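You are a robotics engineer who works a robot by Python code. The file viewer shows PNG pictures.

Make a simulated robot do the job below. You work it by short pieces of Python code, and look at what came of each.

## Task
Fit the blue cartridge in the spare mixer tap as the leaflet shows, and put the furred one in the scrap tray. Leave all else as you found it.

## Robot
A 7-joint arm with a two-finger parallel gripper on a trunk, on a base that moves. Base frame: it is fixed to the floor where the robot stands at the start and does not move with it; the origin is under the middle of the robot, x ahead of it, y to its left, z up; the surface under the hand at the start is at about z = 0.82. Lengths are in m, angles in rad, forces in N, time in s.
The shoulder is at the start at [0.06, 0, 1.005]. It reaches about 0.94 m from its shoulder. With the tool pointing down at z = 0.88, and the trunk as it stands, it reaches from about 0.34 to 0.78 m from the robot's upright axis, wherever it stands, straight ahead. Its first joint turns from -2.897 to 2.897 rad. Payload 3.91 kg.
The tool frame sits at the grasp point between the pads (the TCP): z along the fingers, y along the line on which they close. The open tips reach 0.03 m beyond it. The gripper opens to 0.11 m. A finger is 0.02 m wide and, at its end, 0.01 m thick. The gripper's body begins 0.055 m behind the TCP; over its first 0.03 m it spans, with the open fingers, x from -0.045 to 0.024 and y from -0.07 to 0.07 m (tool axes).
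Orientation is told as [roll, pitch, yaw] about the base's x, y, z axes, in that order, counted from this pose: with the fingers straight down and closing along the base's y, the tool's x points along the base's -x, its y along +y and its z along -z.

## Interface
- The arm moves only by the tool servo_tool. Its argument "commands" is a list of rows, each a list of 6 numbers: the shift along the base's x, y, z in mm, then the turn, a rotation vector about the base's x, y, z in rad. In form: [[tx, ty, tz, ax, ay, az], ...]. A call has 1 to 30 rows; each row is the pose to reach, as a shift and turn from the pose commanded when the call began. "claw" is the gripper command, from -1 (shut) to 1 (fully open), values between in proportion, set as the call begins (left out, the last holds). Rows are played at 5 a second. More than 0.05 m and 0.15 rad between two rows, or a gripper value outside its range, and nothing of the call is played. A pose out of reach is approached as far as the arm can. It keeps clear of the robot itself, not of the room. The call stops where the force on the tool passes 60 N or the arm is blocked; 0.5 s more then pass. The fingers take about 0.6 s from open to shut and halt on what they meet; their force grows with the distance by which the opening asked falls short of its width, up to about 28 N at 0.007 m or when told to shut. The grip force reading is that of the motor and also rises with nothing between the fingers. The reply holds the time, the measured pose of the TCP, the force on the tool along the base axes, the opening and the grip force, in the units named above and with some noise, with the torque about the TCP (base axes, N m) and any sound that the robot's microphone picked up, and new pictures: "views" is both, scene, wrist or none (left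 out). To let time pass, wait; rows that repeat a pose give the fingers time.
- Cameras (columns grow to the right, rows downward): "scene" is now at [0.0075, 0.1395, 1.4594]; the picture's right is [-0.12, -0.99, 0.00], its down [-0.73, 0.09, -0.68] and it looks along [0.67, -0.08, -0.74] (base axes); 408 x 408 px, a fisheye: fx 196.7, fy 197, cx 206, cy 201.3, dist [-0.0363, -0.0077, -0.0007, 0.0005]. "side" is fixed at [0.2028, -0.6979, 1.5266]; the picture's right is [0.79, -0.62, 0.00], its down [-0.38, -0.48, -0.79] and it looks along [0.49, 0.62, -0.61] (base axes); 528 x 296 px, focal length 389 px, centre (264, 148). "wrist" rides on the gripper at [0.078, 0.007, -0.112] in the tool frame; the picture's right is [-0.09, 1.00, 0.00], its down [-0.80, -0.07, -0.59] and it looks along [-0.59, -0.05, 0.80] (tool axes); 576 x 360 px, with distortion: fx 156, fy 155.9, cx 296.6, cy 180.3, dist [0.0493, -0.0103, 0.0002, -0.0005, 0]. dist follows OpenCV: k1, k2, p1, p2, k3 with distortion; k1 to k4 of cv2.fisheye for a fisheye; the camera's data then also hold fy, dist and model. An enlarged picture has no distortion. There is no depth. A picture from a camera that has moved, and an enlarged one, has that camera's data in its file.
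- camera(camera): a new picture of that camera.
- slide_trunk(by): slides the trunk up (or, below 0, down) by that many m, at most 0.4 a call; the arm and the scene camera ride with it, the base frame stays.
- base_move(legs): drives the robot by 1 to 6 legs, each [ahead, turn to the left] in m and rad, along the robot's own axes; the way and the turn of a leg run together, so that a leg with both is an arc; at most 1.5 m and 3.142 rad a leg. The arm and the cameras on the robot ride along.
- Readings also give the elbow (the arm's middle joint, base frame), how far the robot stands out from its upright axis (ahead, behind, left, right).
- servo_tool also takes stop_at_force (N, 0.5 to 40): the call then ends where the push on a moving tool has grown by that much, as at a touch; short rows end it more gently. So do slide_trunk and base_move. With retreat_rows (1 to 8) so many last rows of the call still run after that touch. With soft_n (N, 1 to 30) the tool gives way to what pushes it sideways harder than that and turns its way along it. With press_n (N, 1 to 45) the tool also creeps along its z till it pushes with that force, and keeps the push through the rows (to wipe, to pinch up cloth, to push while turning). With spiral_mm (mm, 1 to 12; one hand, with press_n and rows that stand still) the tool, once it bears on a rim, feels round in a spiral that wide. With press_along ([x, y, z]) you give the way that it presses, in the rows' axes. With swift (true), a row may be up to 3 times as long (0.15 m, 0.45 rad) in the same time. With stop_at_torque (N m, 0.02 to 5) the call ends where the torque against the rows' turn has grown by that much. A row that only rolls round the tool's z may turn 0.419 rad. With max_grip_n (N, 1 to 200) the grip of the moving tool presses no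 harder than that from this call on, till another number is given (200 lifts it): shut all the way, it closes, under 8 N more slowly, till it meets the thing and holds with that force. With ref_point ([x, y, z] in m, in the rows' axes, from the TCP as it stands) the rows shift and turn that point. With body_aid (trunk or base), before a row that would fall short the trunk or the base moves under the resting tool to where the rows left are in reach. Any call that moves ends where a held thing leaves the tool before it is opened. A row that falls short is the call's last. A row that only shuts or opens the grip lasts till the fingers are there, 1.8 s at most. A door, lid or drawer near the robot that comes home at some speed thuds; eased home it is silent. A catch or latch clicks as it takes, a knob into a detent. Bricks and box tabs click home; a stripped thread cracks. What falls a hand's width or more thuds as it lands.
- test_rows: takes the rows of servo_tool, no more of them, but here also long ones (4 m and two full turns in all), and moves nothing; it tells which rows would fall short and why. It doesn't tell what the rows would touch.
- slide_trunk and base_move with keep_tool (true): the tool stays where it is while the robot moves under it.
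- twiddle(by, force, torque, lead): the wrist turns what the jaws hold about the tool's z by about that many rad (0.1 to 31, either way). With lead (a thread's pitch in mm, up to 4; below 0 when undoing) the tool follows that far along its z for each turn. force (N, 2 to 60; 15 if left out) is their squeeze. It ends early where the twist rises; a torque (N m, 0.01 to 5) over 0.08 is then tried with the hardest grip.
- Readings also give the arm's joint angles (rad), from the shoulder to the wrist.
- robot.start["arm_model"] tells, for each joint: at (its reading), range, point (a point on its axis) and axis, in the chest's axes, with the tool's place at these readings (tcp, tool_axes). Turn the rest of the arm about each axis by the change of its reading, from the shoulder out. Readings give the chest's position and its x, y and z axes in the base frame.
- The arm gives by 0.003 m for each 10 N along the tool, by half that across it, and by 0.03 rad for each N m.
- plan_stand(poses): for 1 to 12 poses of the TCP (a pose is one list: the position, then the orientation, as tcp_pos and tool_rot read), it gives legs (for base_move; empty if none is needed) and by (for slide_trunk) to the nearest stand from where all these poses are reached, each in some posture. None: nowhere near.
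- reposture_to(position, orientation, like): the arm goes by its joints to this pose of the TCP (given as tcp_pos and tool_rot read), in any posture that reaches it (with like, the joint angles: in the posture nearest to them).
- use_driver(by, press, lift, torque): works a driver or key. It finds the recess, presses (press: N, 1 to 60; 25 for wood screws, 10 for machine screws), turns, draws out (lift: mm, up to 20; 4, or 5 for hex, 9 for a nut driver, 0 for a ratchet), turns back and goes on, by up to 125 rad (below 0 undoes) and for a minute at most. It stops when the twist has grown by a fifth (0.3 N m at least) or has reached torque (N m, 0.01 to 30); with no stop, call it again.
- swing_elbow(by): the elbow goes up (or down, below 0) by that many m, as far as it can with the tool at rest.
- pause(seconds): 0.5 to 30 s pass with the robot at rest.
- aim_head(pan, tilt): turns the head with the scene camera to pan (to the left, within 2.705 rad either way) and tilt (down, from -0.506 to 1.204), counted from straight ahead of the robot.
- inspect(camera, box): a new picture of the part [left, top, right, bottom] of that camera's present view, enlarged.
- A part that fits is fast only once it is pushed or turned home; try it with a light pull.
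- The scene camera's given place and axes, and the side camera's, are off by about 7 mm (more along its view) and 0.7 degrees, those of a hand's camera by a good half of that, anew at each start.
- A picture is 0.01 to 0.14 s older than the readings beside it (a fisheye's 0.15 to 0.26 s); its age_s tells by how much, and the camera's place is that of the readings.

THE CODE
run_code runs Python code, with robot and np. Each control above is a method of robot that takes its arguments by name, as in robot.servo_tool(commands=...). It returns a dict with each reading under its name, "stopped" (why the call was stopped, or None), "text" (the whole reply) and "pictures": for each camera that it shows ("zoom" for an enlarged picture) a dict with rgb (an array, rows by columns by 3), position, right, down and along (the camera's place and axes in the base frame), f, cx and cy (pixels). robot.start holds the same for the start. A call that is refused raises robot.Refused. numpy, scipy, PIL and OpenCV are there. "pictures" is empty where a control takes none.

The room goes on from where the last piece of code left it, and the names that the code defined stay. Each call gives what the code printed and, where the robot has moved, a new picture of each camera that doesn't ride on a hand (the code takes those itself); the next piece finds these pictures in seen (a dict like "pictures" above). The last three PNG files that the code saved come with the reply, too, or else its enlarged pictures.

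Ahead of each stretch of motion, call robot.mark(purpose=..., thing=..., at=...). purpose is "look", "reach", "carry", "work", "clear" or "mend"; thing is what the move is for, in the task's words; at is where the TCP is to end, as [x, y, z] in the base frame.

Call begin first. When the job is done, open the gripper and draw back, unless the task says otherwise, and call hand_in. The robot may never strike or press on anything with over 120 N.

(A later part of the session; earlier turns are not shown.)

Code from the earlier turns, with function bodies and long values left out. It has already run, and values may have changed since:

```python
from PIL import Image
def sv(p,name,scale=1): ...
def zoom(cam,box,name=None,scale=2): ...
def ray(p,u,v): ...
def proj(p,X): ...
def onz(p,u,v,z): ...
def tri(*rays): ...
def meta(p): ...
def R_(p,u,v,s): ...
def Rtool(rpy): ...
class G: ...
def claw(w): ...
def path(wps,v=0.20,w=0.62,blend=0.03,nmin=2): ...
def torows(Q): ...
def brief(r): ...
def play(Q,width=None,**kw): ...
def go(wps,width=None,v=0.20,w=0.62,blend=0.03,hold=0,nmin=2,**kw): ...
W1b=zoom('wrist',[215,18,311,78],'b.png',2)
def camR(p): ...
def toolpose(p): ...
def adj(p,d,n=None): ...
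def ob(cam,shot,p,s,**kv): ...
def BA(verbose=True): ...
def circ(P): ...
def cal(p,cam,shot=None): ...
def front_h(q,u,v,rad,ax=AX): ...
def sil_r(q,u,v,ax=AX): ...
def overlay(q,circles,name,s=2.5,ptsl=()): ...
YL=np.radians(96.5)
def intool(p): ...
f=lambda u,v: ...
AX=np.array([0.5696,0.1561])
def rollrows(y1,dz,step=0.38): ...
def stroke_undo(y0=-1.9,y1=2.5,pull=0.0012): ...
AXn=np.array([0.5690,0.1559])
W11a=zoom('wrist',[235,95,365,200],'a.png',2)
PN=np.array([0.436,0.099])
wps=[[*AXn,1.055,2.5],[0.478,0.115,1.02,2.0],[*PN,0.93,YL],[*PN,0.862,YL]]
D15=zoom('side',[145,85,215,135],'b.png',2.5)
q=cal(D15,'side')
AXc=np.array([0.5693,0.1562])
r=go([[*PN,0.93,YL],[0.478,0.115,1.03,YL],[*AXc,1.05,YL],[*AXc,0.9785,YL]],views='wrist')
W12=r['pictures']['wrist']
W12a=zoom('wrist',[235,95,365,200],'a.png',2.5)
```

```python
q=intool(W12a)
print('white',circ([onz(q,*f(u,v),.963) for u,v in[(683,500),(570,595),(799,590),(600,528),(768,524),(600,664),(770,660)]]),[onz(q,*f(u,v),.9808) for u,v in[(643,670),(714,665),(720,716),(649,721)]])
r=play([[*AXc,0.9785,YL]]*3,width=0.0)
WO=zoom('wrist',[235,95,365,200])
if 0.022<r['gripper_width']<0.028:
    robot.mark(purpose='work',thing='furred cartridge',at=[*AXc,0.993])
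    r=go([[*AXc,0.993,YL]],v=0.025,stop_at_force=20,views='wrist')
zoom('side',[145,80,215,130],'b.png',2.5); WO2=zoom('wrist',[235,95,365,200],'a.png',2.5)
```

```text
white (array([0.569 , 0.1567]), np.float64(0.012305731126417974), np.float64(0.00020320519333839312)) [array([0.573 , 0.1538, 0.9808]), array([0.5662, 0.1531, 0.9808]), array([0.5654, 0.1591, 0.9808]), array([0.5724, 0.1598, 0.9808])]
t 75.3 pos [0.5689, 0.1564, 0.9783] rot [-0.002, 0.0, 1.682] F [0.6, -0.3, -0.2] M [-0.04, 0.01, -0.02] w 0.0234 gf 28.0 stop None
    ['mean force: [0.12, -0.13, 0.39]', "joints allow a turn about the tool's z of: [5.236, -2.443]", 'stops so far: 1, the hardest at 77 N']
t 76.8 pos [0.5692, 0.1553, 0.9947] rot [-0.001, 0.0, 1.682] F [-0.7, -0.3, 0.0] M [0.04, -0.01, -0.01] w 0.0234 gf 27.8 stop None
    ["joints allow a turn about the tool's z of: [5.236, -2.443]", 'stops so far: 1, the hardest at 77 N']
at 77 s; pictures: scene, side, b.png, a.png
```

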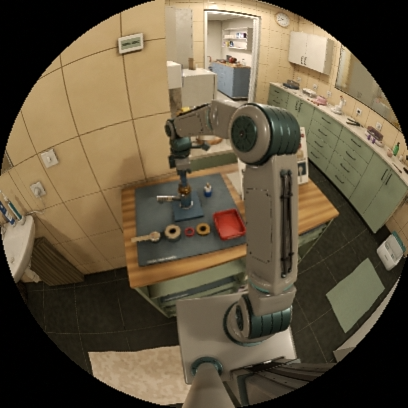

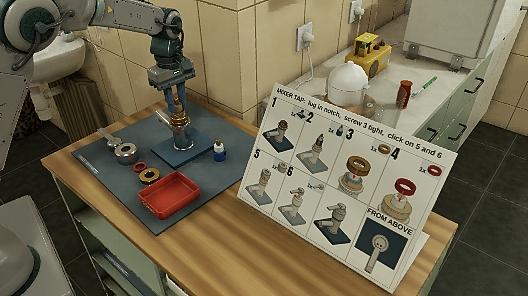

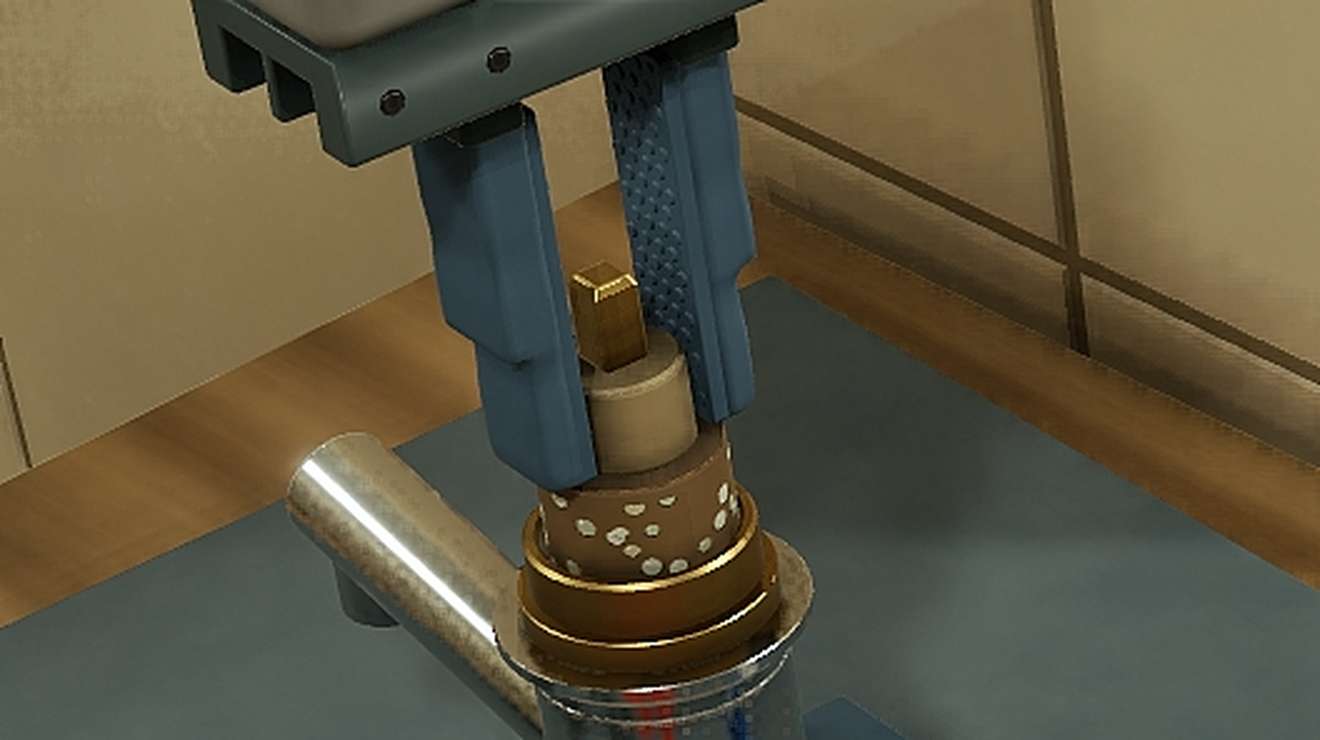

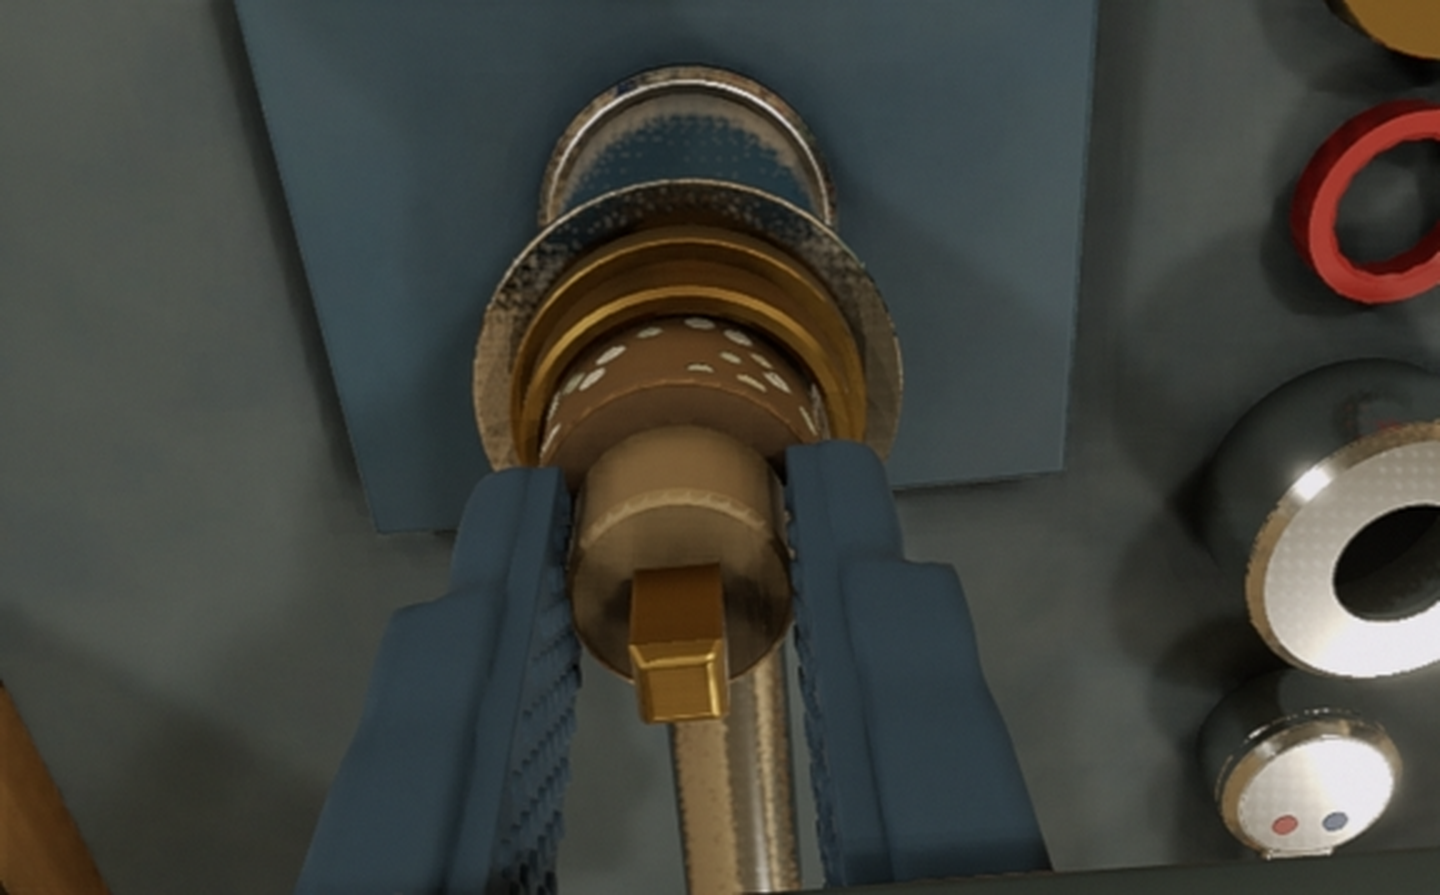

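```python
q=cal(W1b,'wrist',1); g=lambda u,v:(u/2,v/2)
zs=G.X['stem_top'][2]
sc=np.array([onz(q,*g(u,v),zs-0.0015) for u,v in[(437,250),(500,205),(544,291),(482,338)]]); print(sc,sc.mean(0))
print('stem dir',np.degrees(np.arctan2(*(sc[0]+sc[1]-sc[2]-sc[3])[1::-1])),np.degrees(np.arctan2(*(sc[1]+sc[2]-sc[0]-sc[3])[1::-1]))+90)
lg=np.array([onz(q,*g(u,v),zs-0.0348) for u,v in[(425,127),(475,92),(493,127),(443,163)]]); print(lg)
cb=circ([onz(q,*g(u,v),zs-0.0178) for u,v in[(415,270),(500,152),(625,300),(550,422),(460,380),(578,195)]]); print(cb)
print('lug dir',np.degrees(np.arctan2(*(lg.mean(0)[:2]-sc.mean(0)[:2])[::-1])))
PT=np.array([0.444,-0.003])
wps=[[*AXc,1.06,YL],[0.50,0.07,1.04,1.1],[*PT,0.965,0.45],[*PT,0.899,0.3]]
robot.mark(purpose='carry',thing='furred cartridge',at=[*PT,0.893])
r=go(wps,v=0.18,w=0.7,views='wrist')
r=go([[*PT,0.889,0.3]],v=0.012,stop_at_force=2.5,views='wrist'); print(toolpose(r['pictures']['wrist'])[0])
D18=zoom('side',[145,85,215,135],'b.png',2.5); zoom('side',[125,150,215,225],'c.png',2); S18=zoom('scene',[168,168,202,202],'a.png',2.5)
```

```text
[[0.6337 0.0538 0.8898]
 [0.6259 0.0497 0.8898]
 [0.6217 0.0571 0.8898]
 [0.6295 0.0615 0.8898]] [0.6277 0.0555 0.8898]
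stem dir -60.82977218347315 -61.24982423850912
[[0.6408 0.0392 0.8565]
 [0.6341 0.0358 0.8565]
 [0.6322 0.039  0.8565]
 [0.639  0.0425 0.8565]]
(array([0.6274, 0.056 ]), np.float64(0.01261643717143227), np.float64(0.00030901966941533464))
lug dir -61.74276039543148
t 80.2 pos [0.4437, -0.005, 0.8979] rot [0.001, 0.002, 0.302] F [-0.3, 0.6, 0.9] M [-0.03, 0.02, -0.01] w 0.0234 gf 27.7 stop None
    ["joints allow a turn about the tool's z of: [4.363, -3.84]", 'stops so far: 1, the hardest at 77 N']
t 82.0 pos [0.4448, -0.0029, 0.8935] rot [0.001, 0.0, 0.304] F [0.5, 0.8, 0.7] M [0.02, -0.01, 0.0] w 0.0234 gf 28.3 stop stopped in row 7: the force on the tool changed by as much as was asked; the commanded pose now lies on the row's line, as far along as the tool got
    ["joints allow a turn about the tool's z of: [4.363, -3.665]", 'stops so far: 1, the hardest at 77 N', "stopped in row 7: the force on the tool changed by as much as was asked; the commanded pose now lies on the row's line, as far along as the tool got"]
[ 0.4457 -0.0036  0.8944]
at 82 s; pictures: scene, side, b.png, c.png, a.png
```

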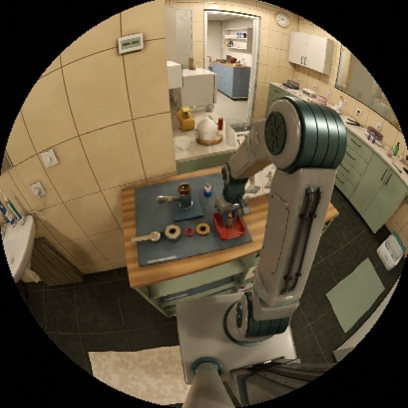

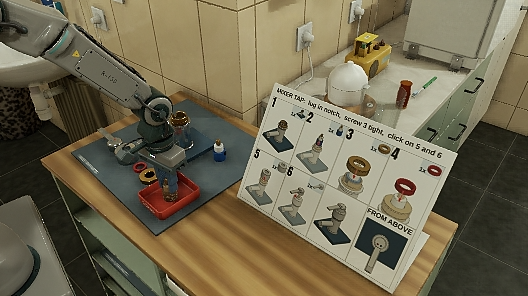

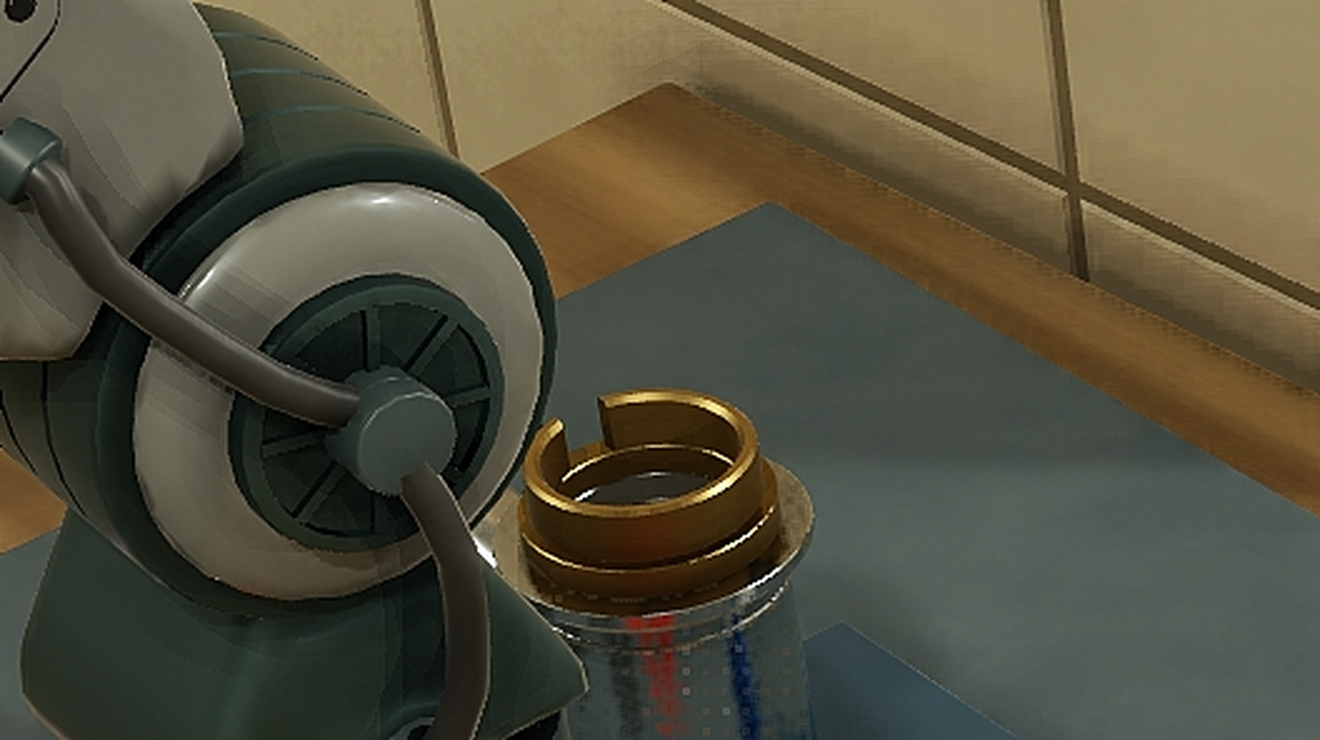

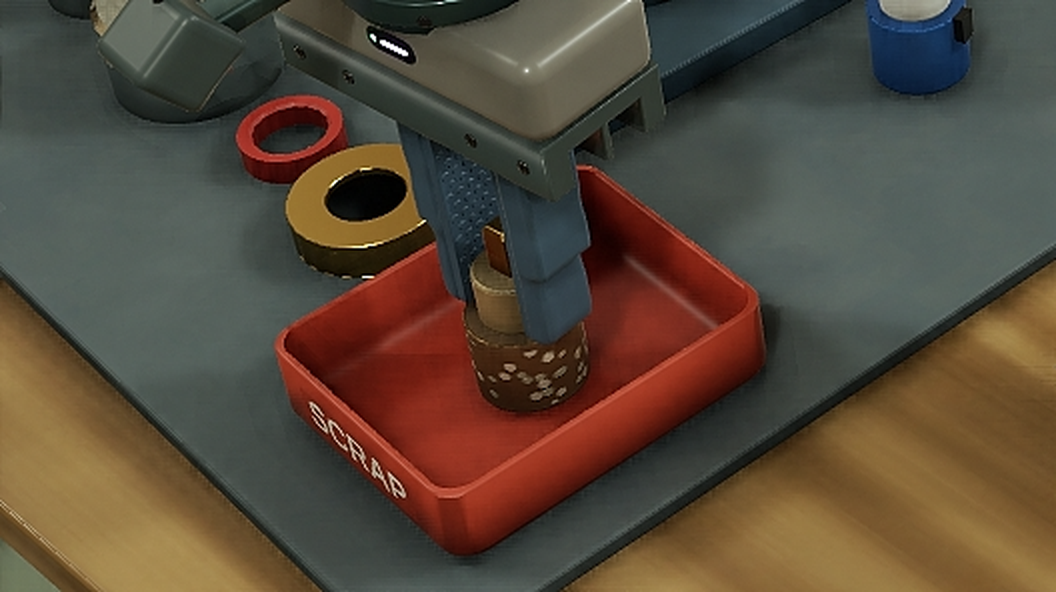

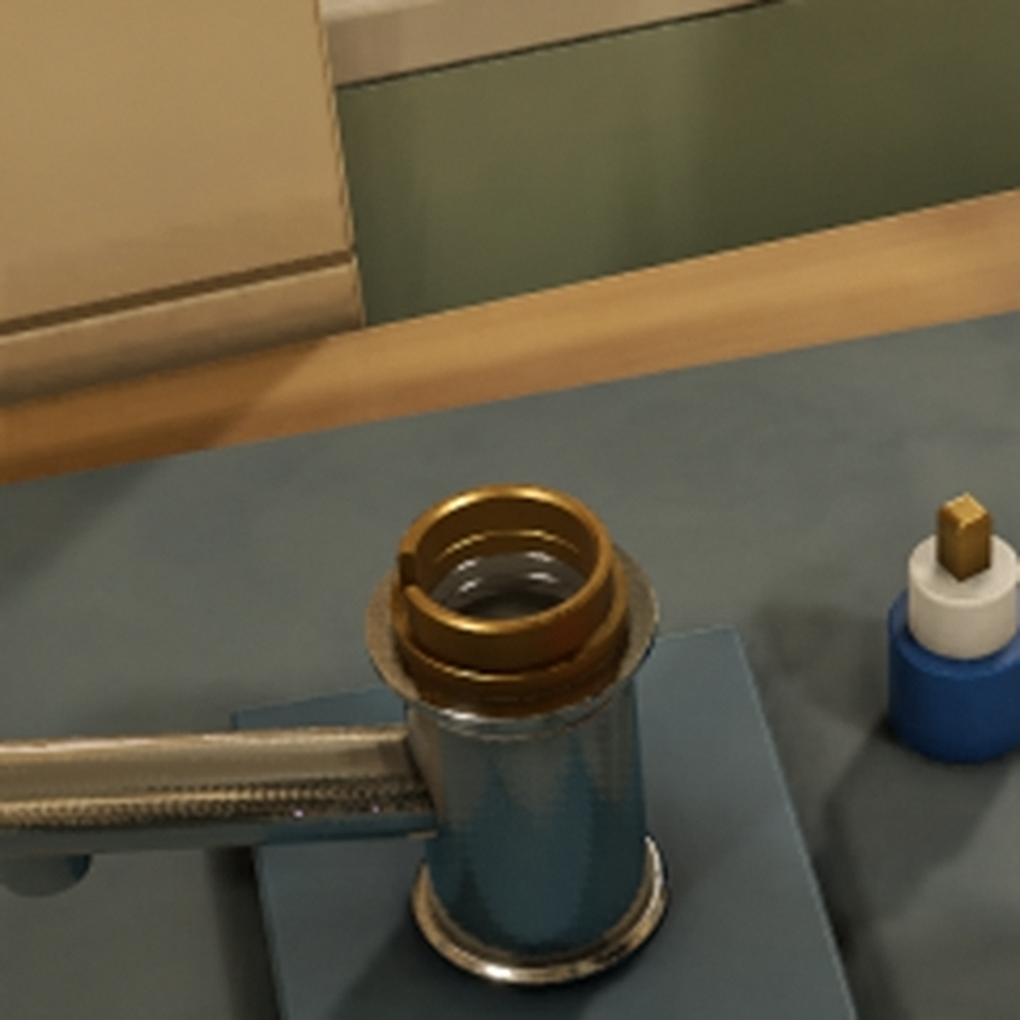

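```python
G.pos=np.array([*PT,0.894]); G.yaw=0.3
robot.mark(purpose='clear',thing='furred cartridge',at=[*PT,0.894])
r=play([[*PT,0.894,0.3]]*2,width=0.046)
assert not r['stopped']
PB=np.array([0.6273,0.0556]); YB=np.radians(-61.2)
robot.mark(purpose='reach',thing='blue cartridge',at=[*PB,0.889])
r=go([[*PT,0.968,0.25],[*PB,0.968,YB+0.1],[*PB,0.889,YB]],w=0.7,views='wrist')
W13=r['pictures']['wrist']; print(r['joint angles'])
D19=zoom('side',[185,120,255,170],'b.png',2.5); W13a=zoom('wrist',[235,95,365,200],'a.png',2.5)
print(toolpose(W13)[0])
```

```text
t 82.7 pos [0.4448, -0.0028, 0.8933] rot [0.001, 0.002, 0.304] F [0.4, 0.0, -0.1] M [0.01, 0.04, 0.02] w 0.0458 gf 0.0 stop None
    ['mean force: [-0.1, -0.06, 0.37]', "joints allow a turn about the tool's z of: [4.363, -3.665]", 'stops so far: 1, the hardest at 77 N']
t 86.2 pos [0.6297, 0.055, 0.8894] rot [0.001, -0.005, -1.069] F [0.3, -0.6, -0.4] M [0.01, -0.01, 0.01] w 0.0458 gf 0.1 stop None
    ["joints allow a turn about the tool's z of: [2.443, -4.887]", 'stops so far: 1, the hardest at 77 N']
[-0.141, 0.684, -0.066, 1.538, 0.049, 0.918, 1.129]
[0.6294 0.0557 0.8891]
at 86 s; pictures: scene, side, b.png, a.png
```

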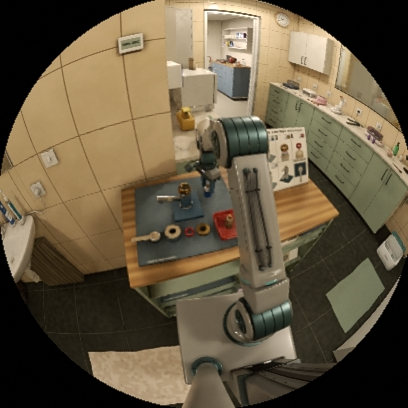

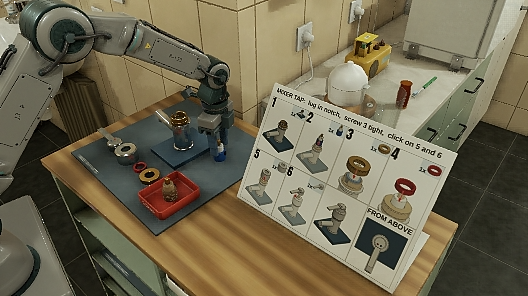

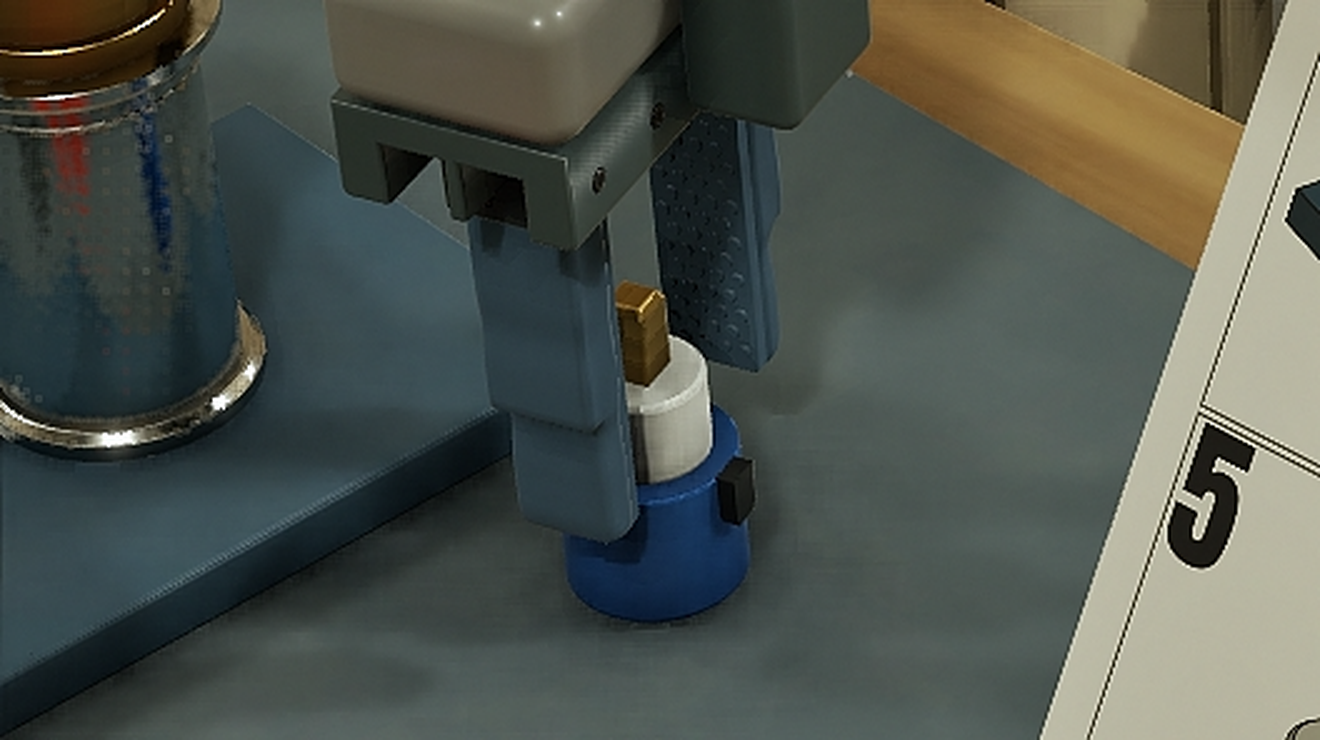

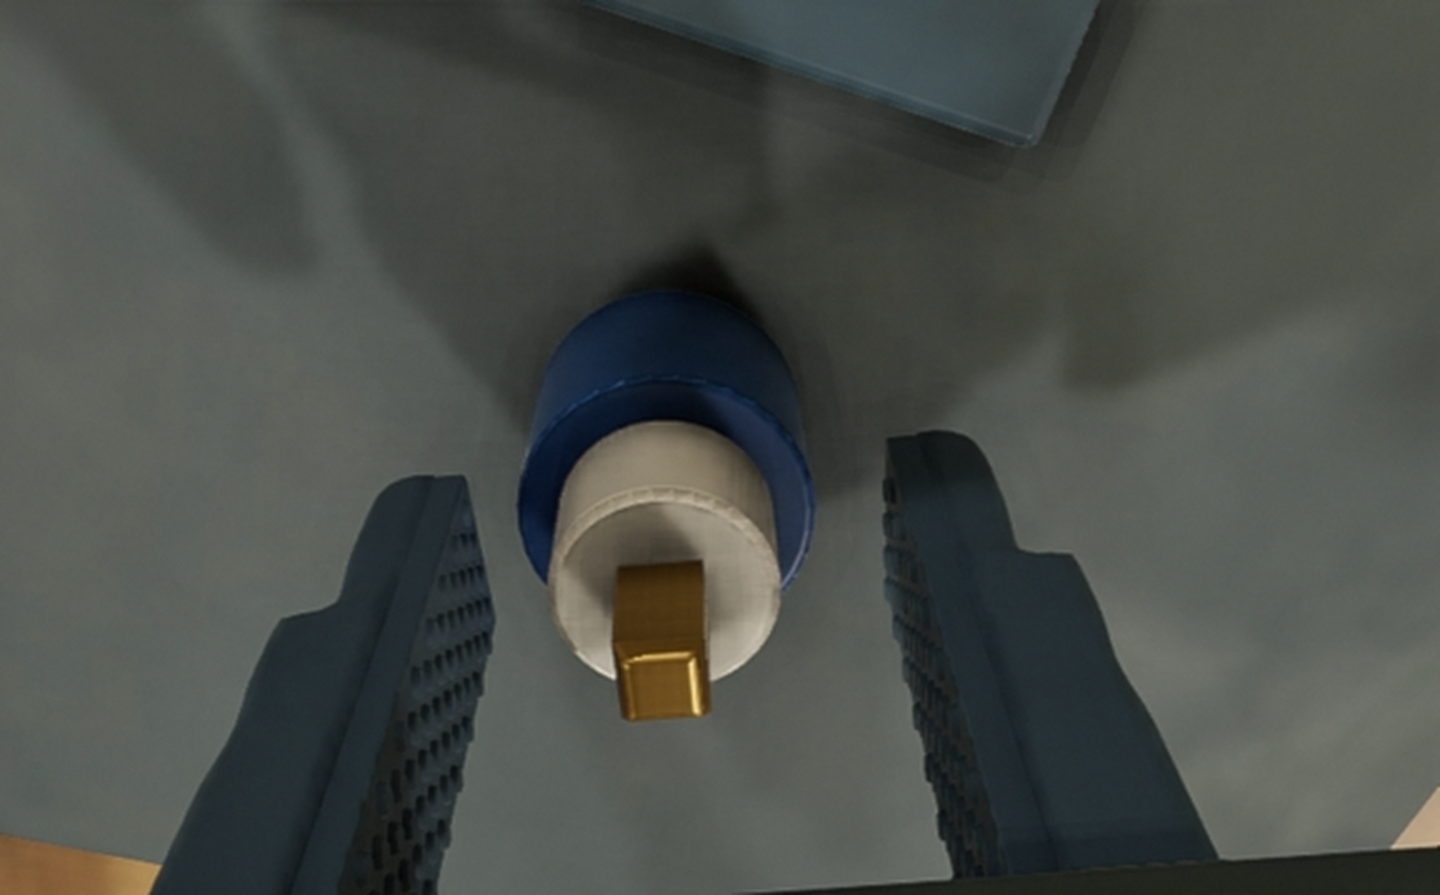

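```python
PB2=PB+np.array([-0.0015,-0.0008])
r=play([[*PB2,0.889,YB]],width=0.034)
r=play([[*PB2,0.889,YB]]*2,width=0.0)
WB=zoom('wrist',[235,95,365,200])
def crop(p,box,s): return np.array(Image.fromarray(p['rgb']).crop(box).resize(((box[2]-box[0])*s,(box[3]-box[1])*s),Image.LANCZOS))
Image.fromarray(np.hstack([crop(WO2,(200,140,340,300),5),crop(WB,(200,140,340,300),5)])).save('a.png')
```

```text
t 86.8 pos [0.6283, 0.0545, 0.8902] rot [0.001, -0.005, -1.069] F [-0.7, 0.1, -0.1] M [0.03, 0.01, -0.01] w 0.0338 gf 0.1 stop None
    ["joints allow a turn about the tool's z of: [2.443, -4.887]", 'stops so far: 1, the hardest at 77 N']
t 87.6 pos [0.6284, 0.0546, 0.8903] rot [0.001, -0.005, -1.069] F [0.1, 0.1, 1.1] M [0.04, 0.01, 0.0] w 0.0238 gf 28.3 stop None
    ['mean force: [0.13, 0.13, 0.34]', "joints allow a turn about the tool's z of: [2.443, -4.887]", 'stops so far: 1, the hardest at 77 N']
at 88 s; pictures: scene, side, a.png
```

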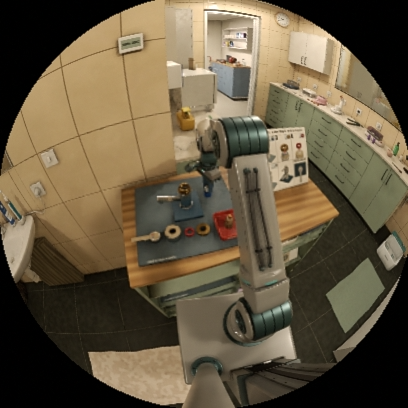

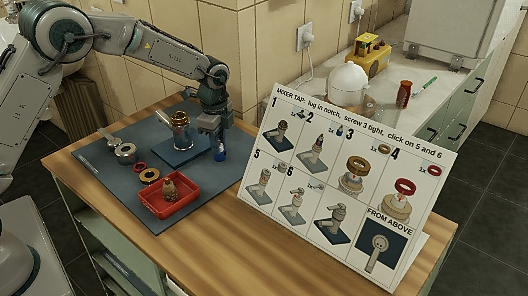

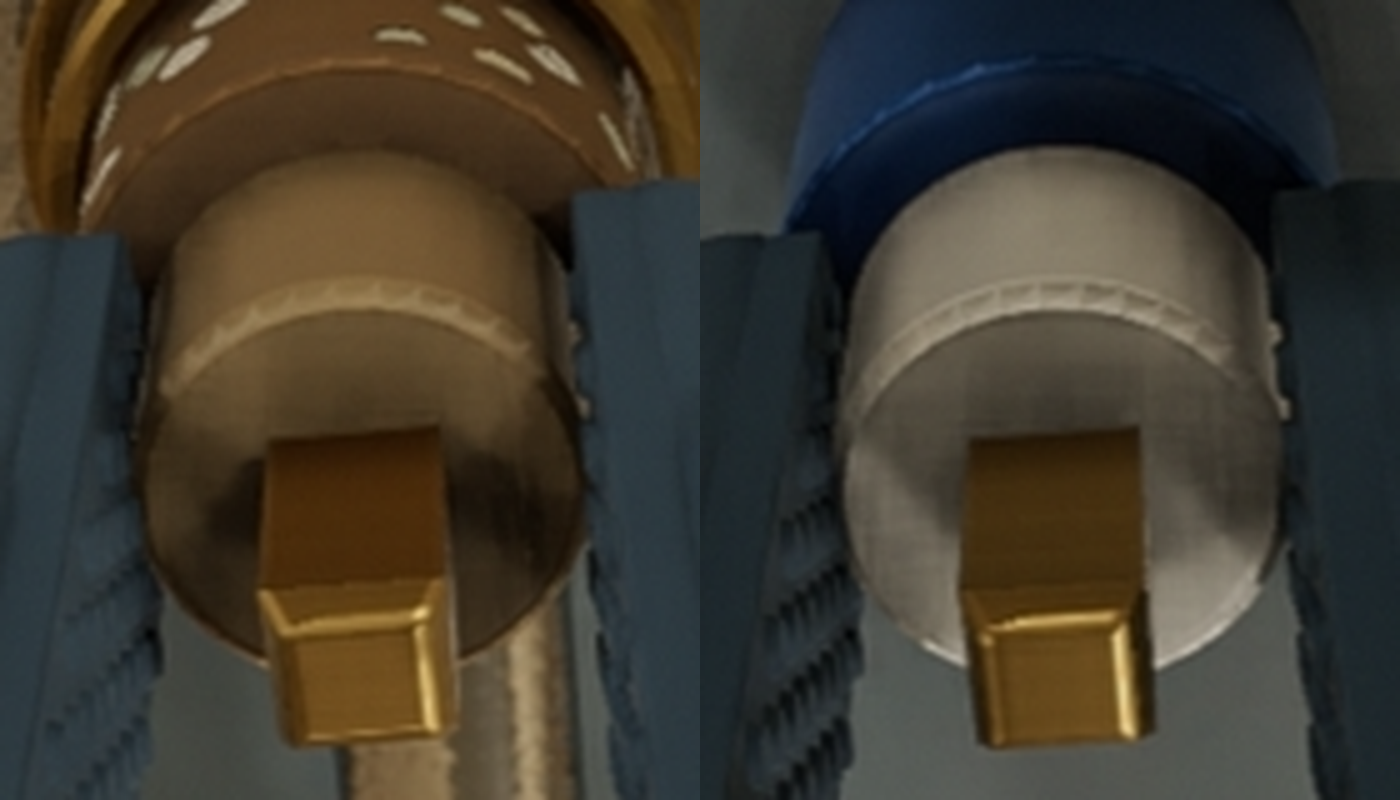

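```python
YI=YL+np.radians(0.8)
wps=[[*PB2,0.97,YB+0.35],[0.61,0.085,1.04,0.4],[*AXc,1.045,YI-0.25],[*AXc,1.011,YI]]
robot.mark(purpose='carry',thing='blue cartridge',at=[*AXc,0.9785])
r=go(wps,w=0.7,blend=0.02,views='wrist'); W14=r['pictures']['wrist']; print(toolpose(W14)[0])
D20=zoom('side',[145,75,215,125],'b.png',2.5); W14a=zoom('wrist',[235,95,365,200],'a.png',2.5); S20=zoom('scene',[168,165,202,199],'c.png',2.5)
```

```text
t 92.7 pos [0.5693, 0.1564, 1.0099] rot [0.002, -0.002, 1.701] F [0.3, -0.3, -0.6] M [0.01, 0.0, 0.01] w 0.0238 gf 27.8 stop None
    ["joints allow a turn about the tool's z of: [5.236, -2.443]", 'stops so far: 1, the hardest at 77 N']
[0.5718 0.1566 1.0115]
at 93 s; pictures: scene, side, b.png, a.png, c.png
```

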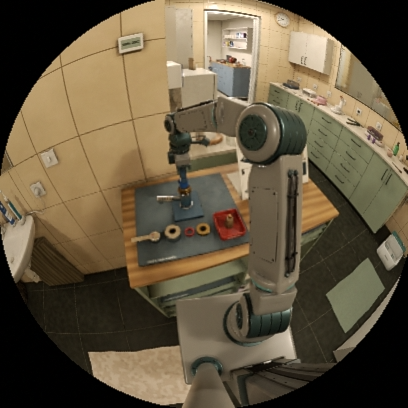

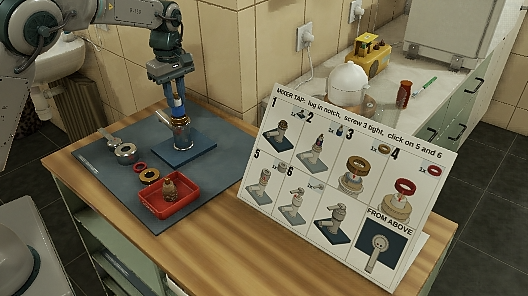

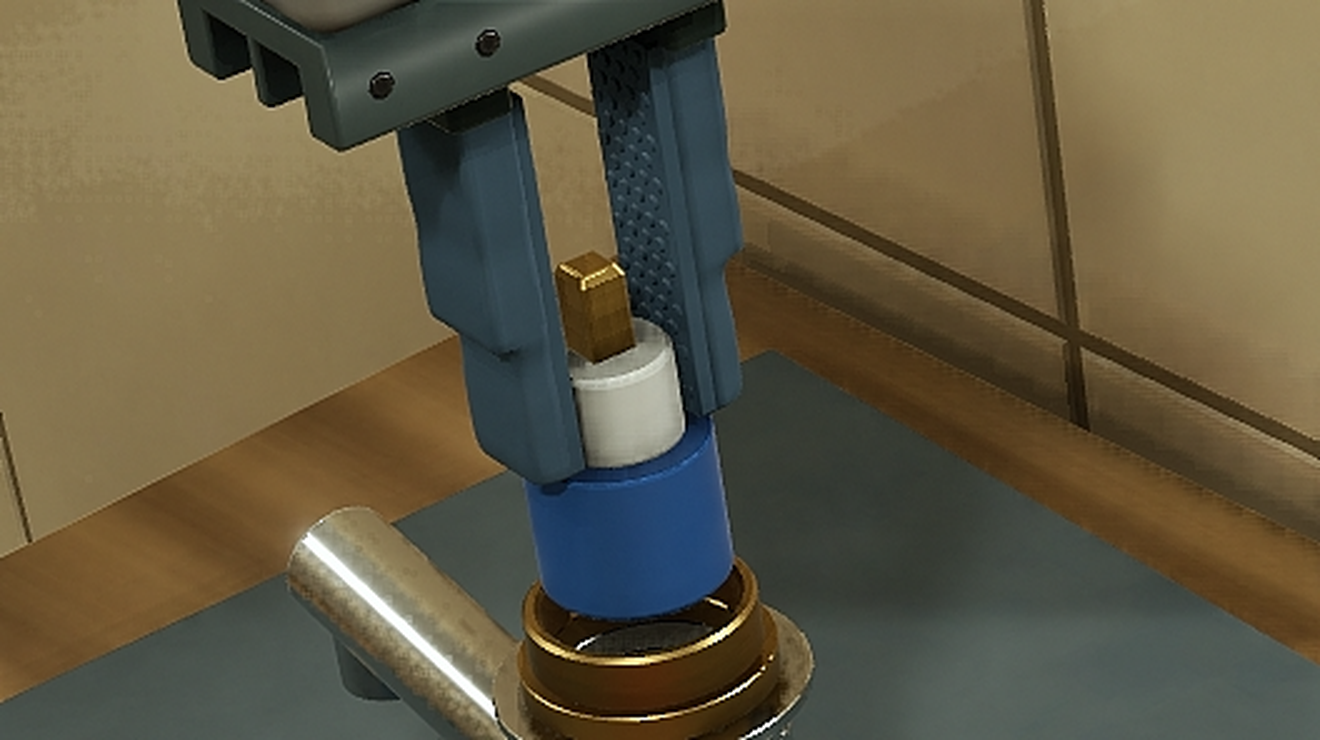

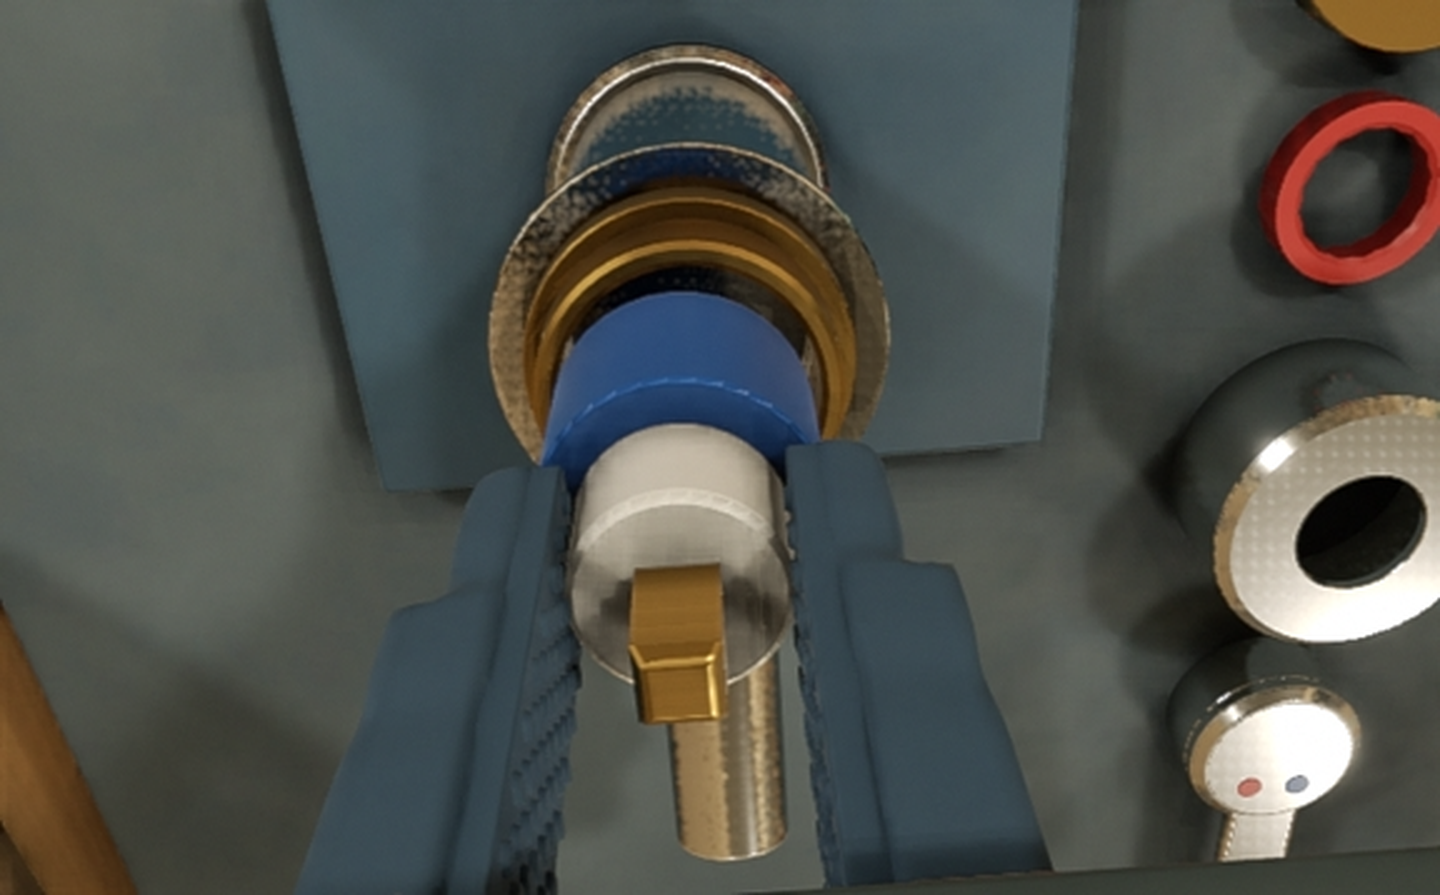

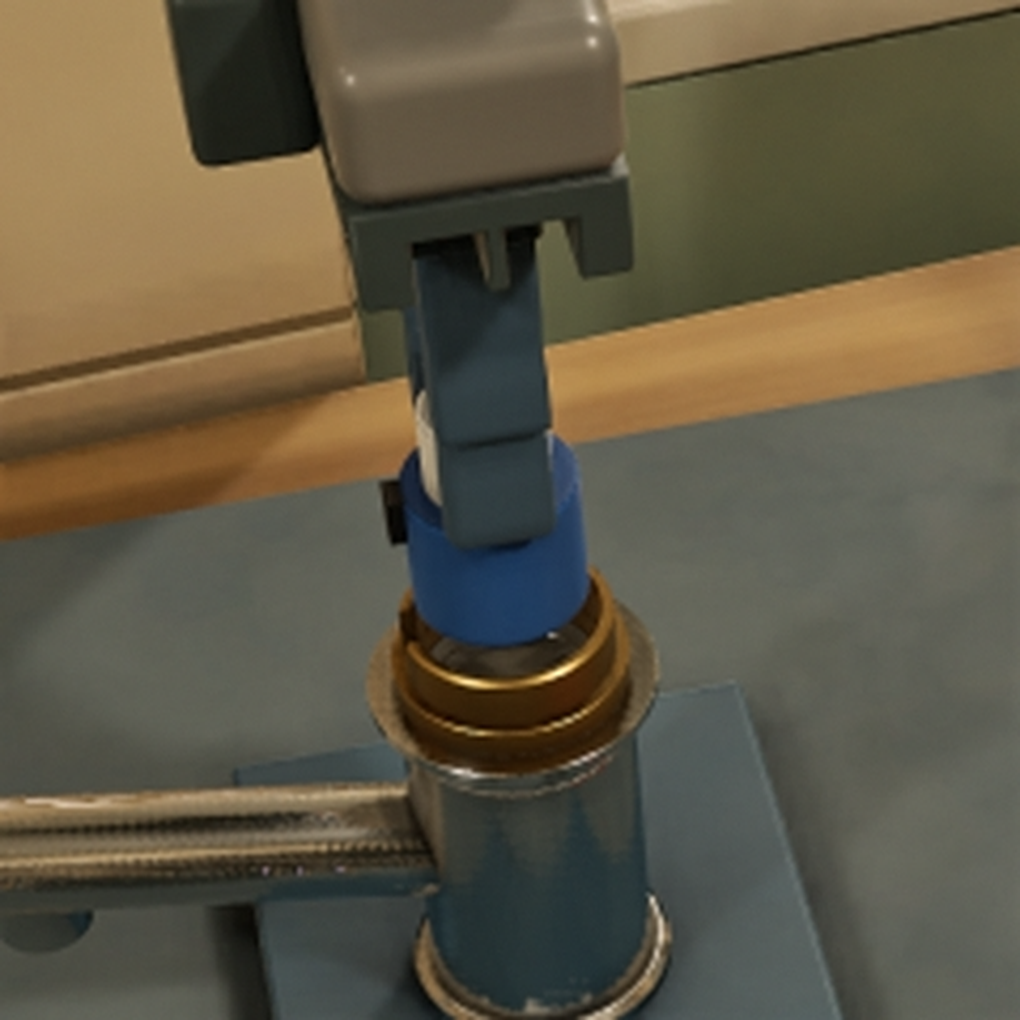

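```python
def mid(q,a,b): 
    x,y=sil_r(q,*f(*a),AX),sil_r(q,*f(*b),AX); return round((x+y)/2*1000,2),round((y-x)*1000,1)
q=cal(D20,'side'); print('side cart',mid(q,(538,575),(733,555)),'neck',mid(q,(522,612),(760,590)),'flange',mid(q,(495,705),(814,660)))
q=cal(S20,'scene'); print('scene cart',mid(q,(412,590),(589,575)),'flange',mid(q,(367,688),(660,668)))
q=intool(W14a); print('flange',circ([onz(q,*f(u,v),.925) for u,v in[(690,142),(489,345),(890,335),(540,205),(840,203),(520,445),(862,425)]]))
print('cart',circ([onz(q,*f(u,v),1.011-0.0326) for u,v in[(683,379),(620,393),(745,389),(565,428),(797,420)]]),circ([onz(q,*f(u,v),1.011-0.0156) for u,v in[(683,498),(570,595),(795,590),(600,526),(766,522),(600,664),(768,660)]]))
```

```text
side cart (np.float64(0.39), np.float64(35.3)) neck (np.float64(0.34), np.float64(43.2)) flange (np.float64(0.37), np.float64(58.9))
scene cart (np.float64(-0.79), np.float64(34.9)) flange (np.float64(-0.25), np.float64(59.2))
flange (array([0.5687, 0.1556]), np.float64(0.029794788596900018), np.float64(0.00034214864719154305))
cart (array([0.5688, 0.1575]), np.float64(0.018858983653011602), np.float64(6.352588056856965e-05)) (array([0.5691, 0.1566]), np.float64(0.012256591632481596), np.float64(0.00021319908342767098))
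at 93 s; pictures: none, as the robot has not moved
```

```python
AXc=np.array([0.5692,0.1557])
robot.mark(purpose='work',thing='blue cartridge',at=[*AXc,0.9785])
r=go([[*AXc,1.008,YI],[*AXc,0.977,YI]],v=0.025,blend=0.001,hold=1,stop_at_force=8,views='wrist'); print(toolpose(r['pictures']['wrist'])[0])
D21=zoom('side',[145,80,215,130],'b.png',2.5); W15a=zoom('wrist',[235,95,365,200],'a.png',2.5); S21=zoom('scene',[168,168,202,202],'c.png',2.5)
```

```text
t 95.0 pos [0.5696, 0.1542, 0.9779] rot [0.0, -0.007, 1.699] F [-0.8, 1.3, 2.4] M [0.06, 0.02, -0.02] w 0.0238 gf 28.0 stop None
    ["joints allow a turn about the tool's z of: [5.236, -2.443]", 'stops so far: 1, the hardest at 77 N']
[0.5704 0.1551 0.9789]
at 95 s; pictures: scene, side, b.png, a.png, c.png
```

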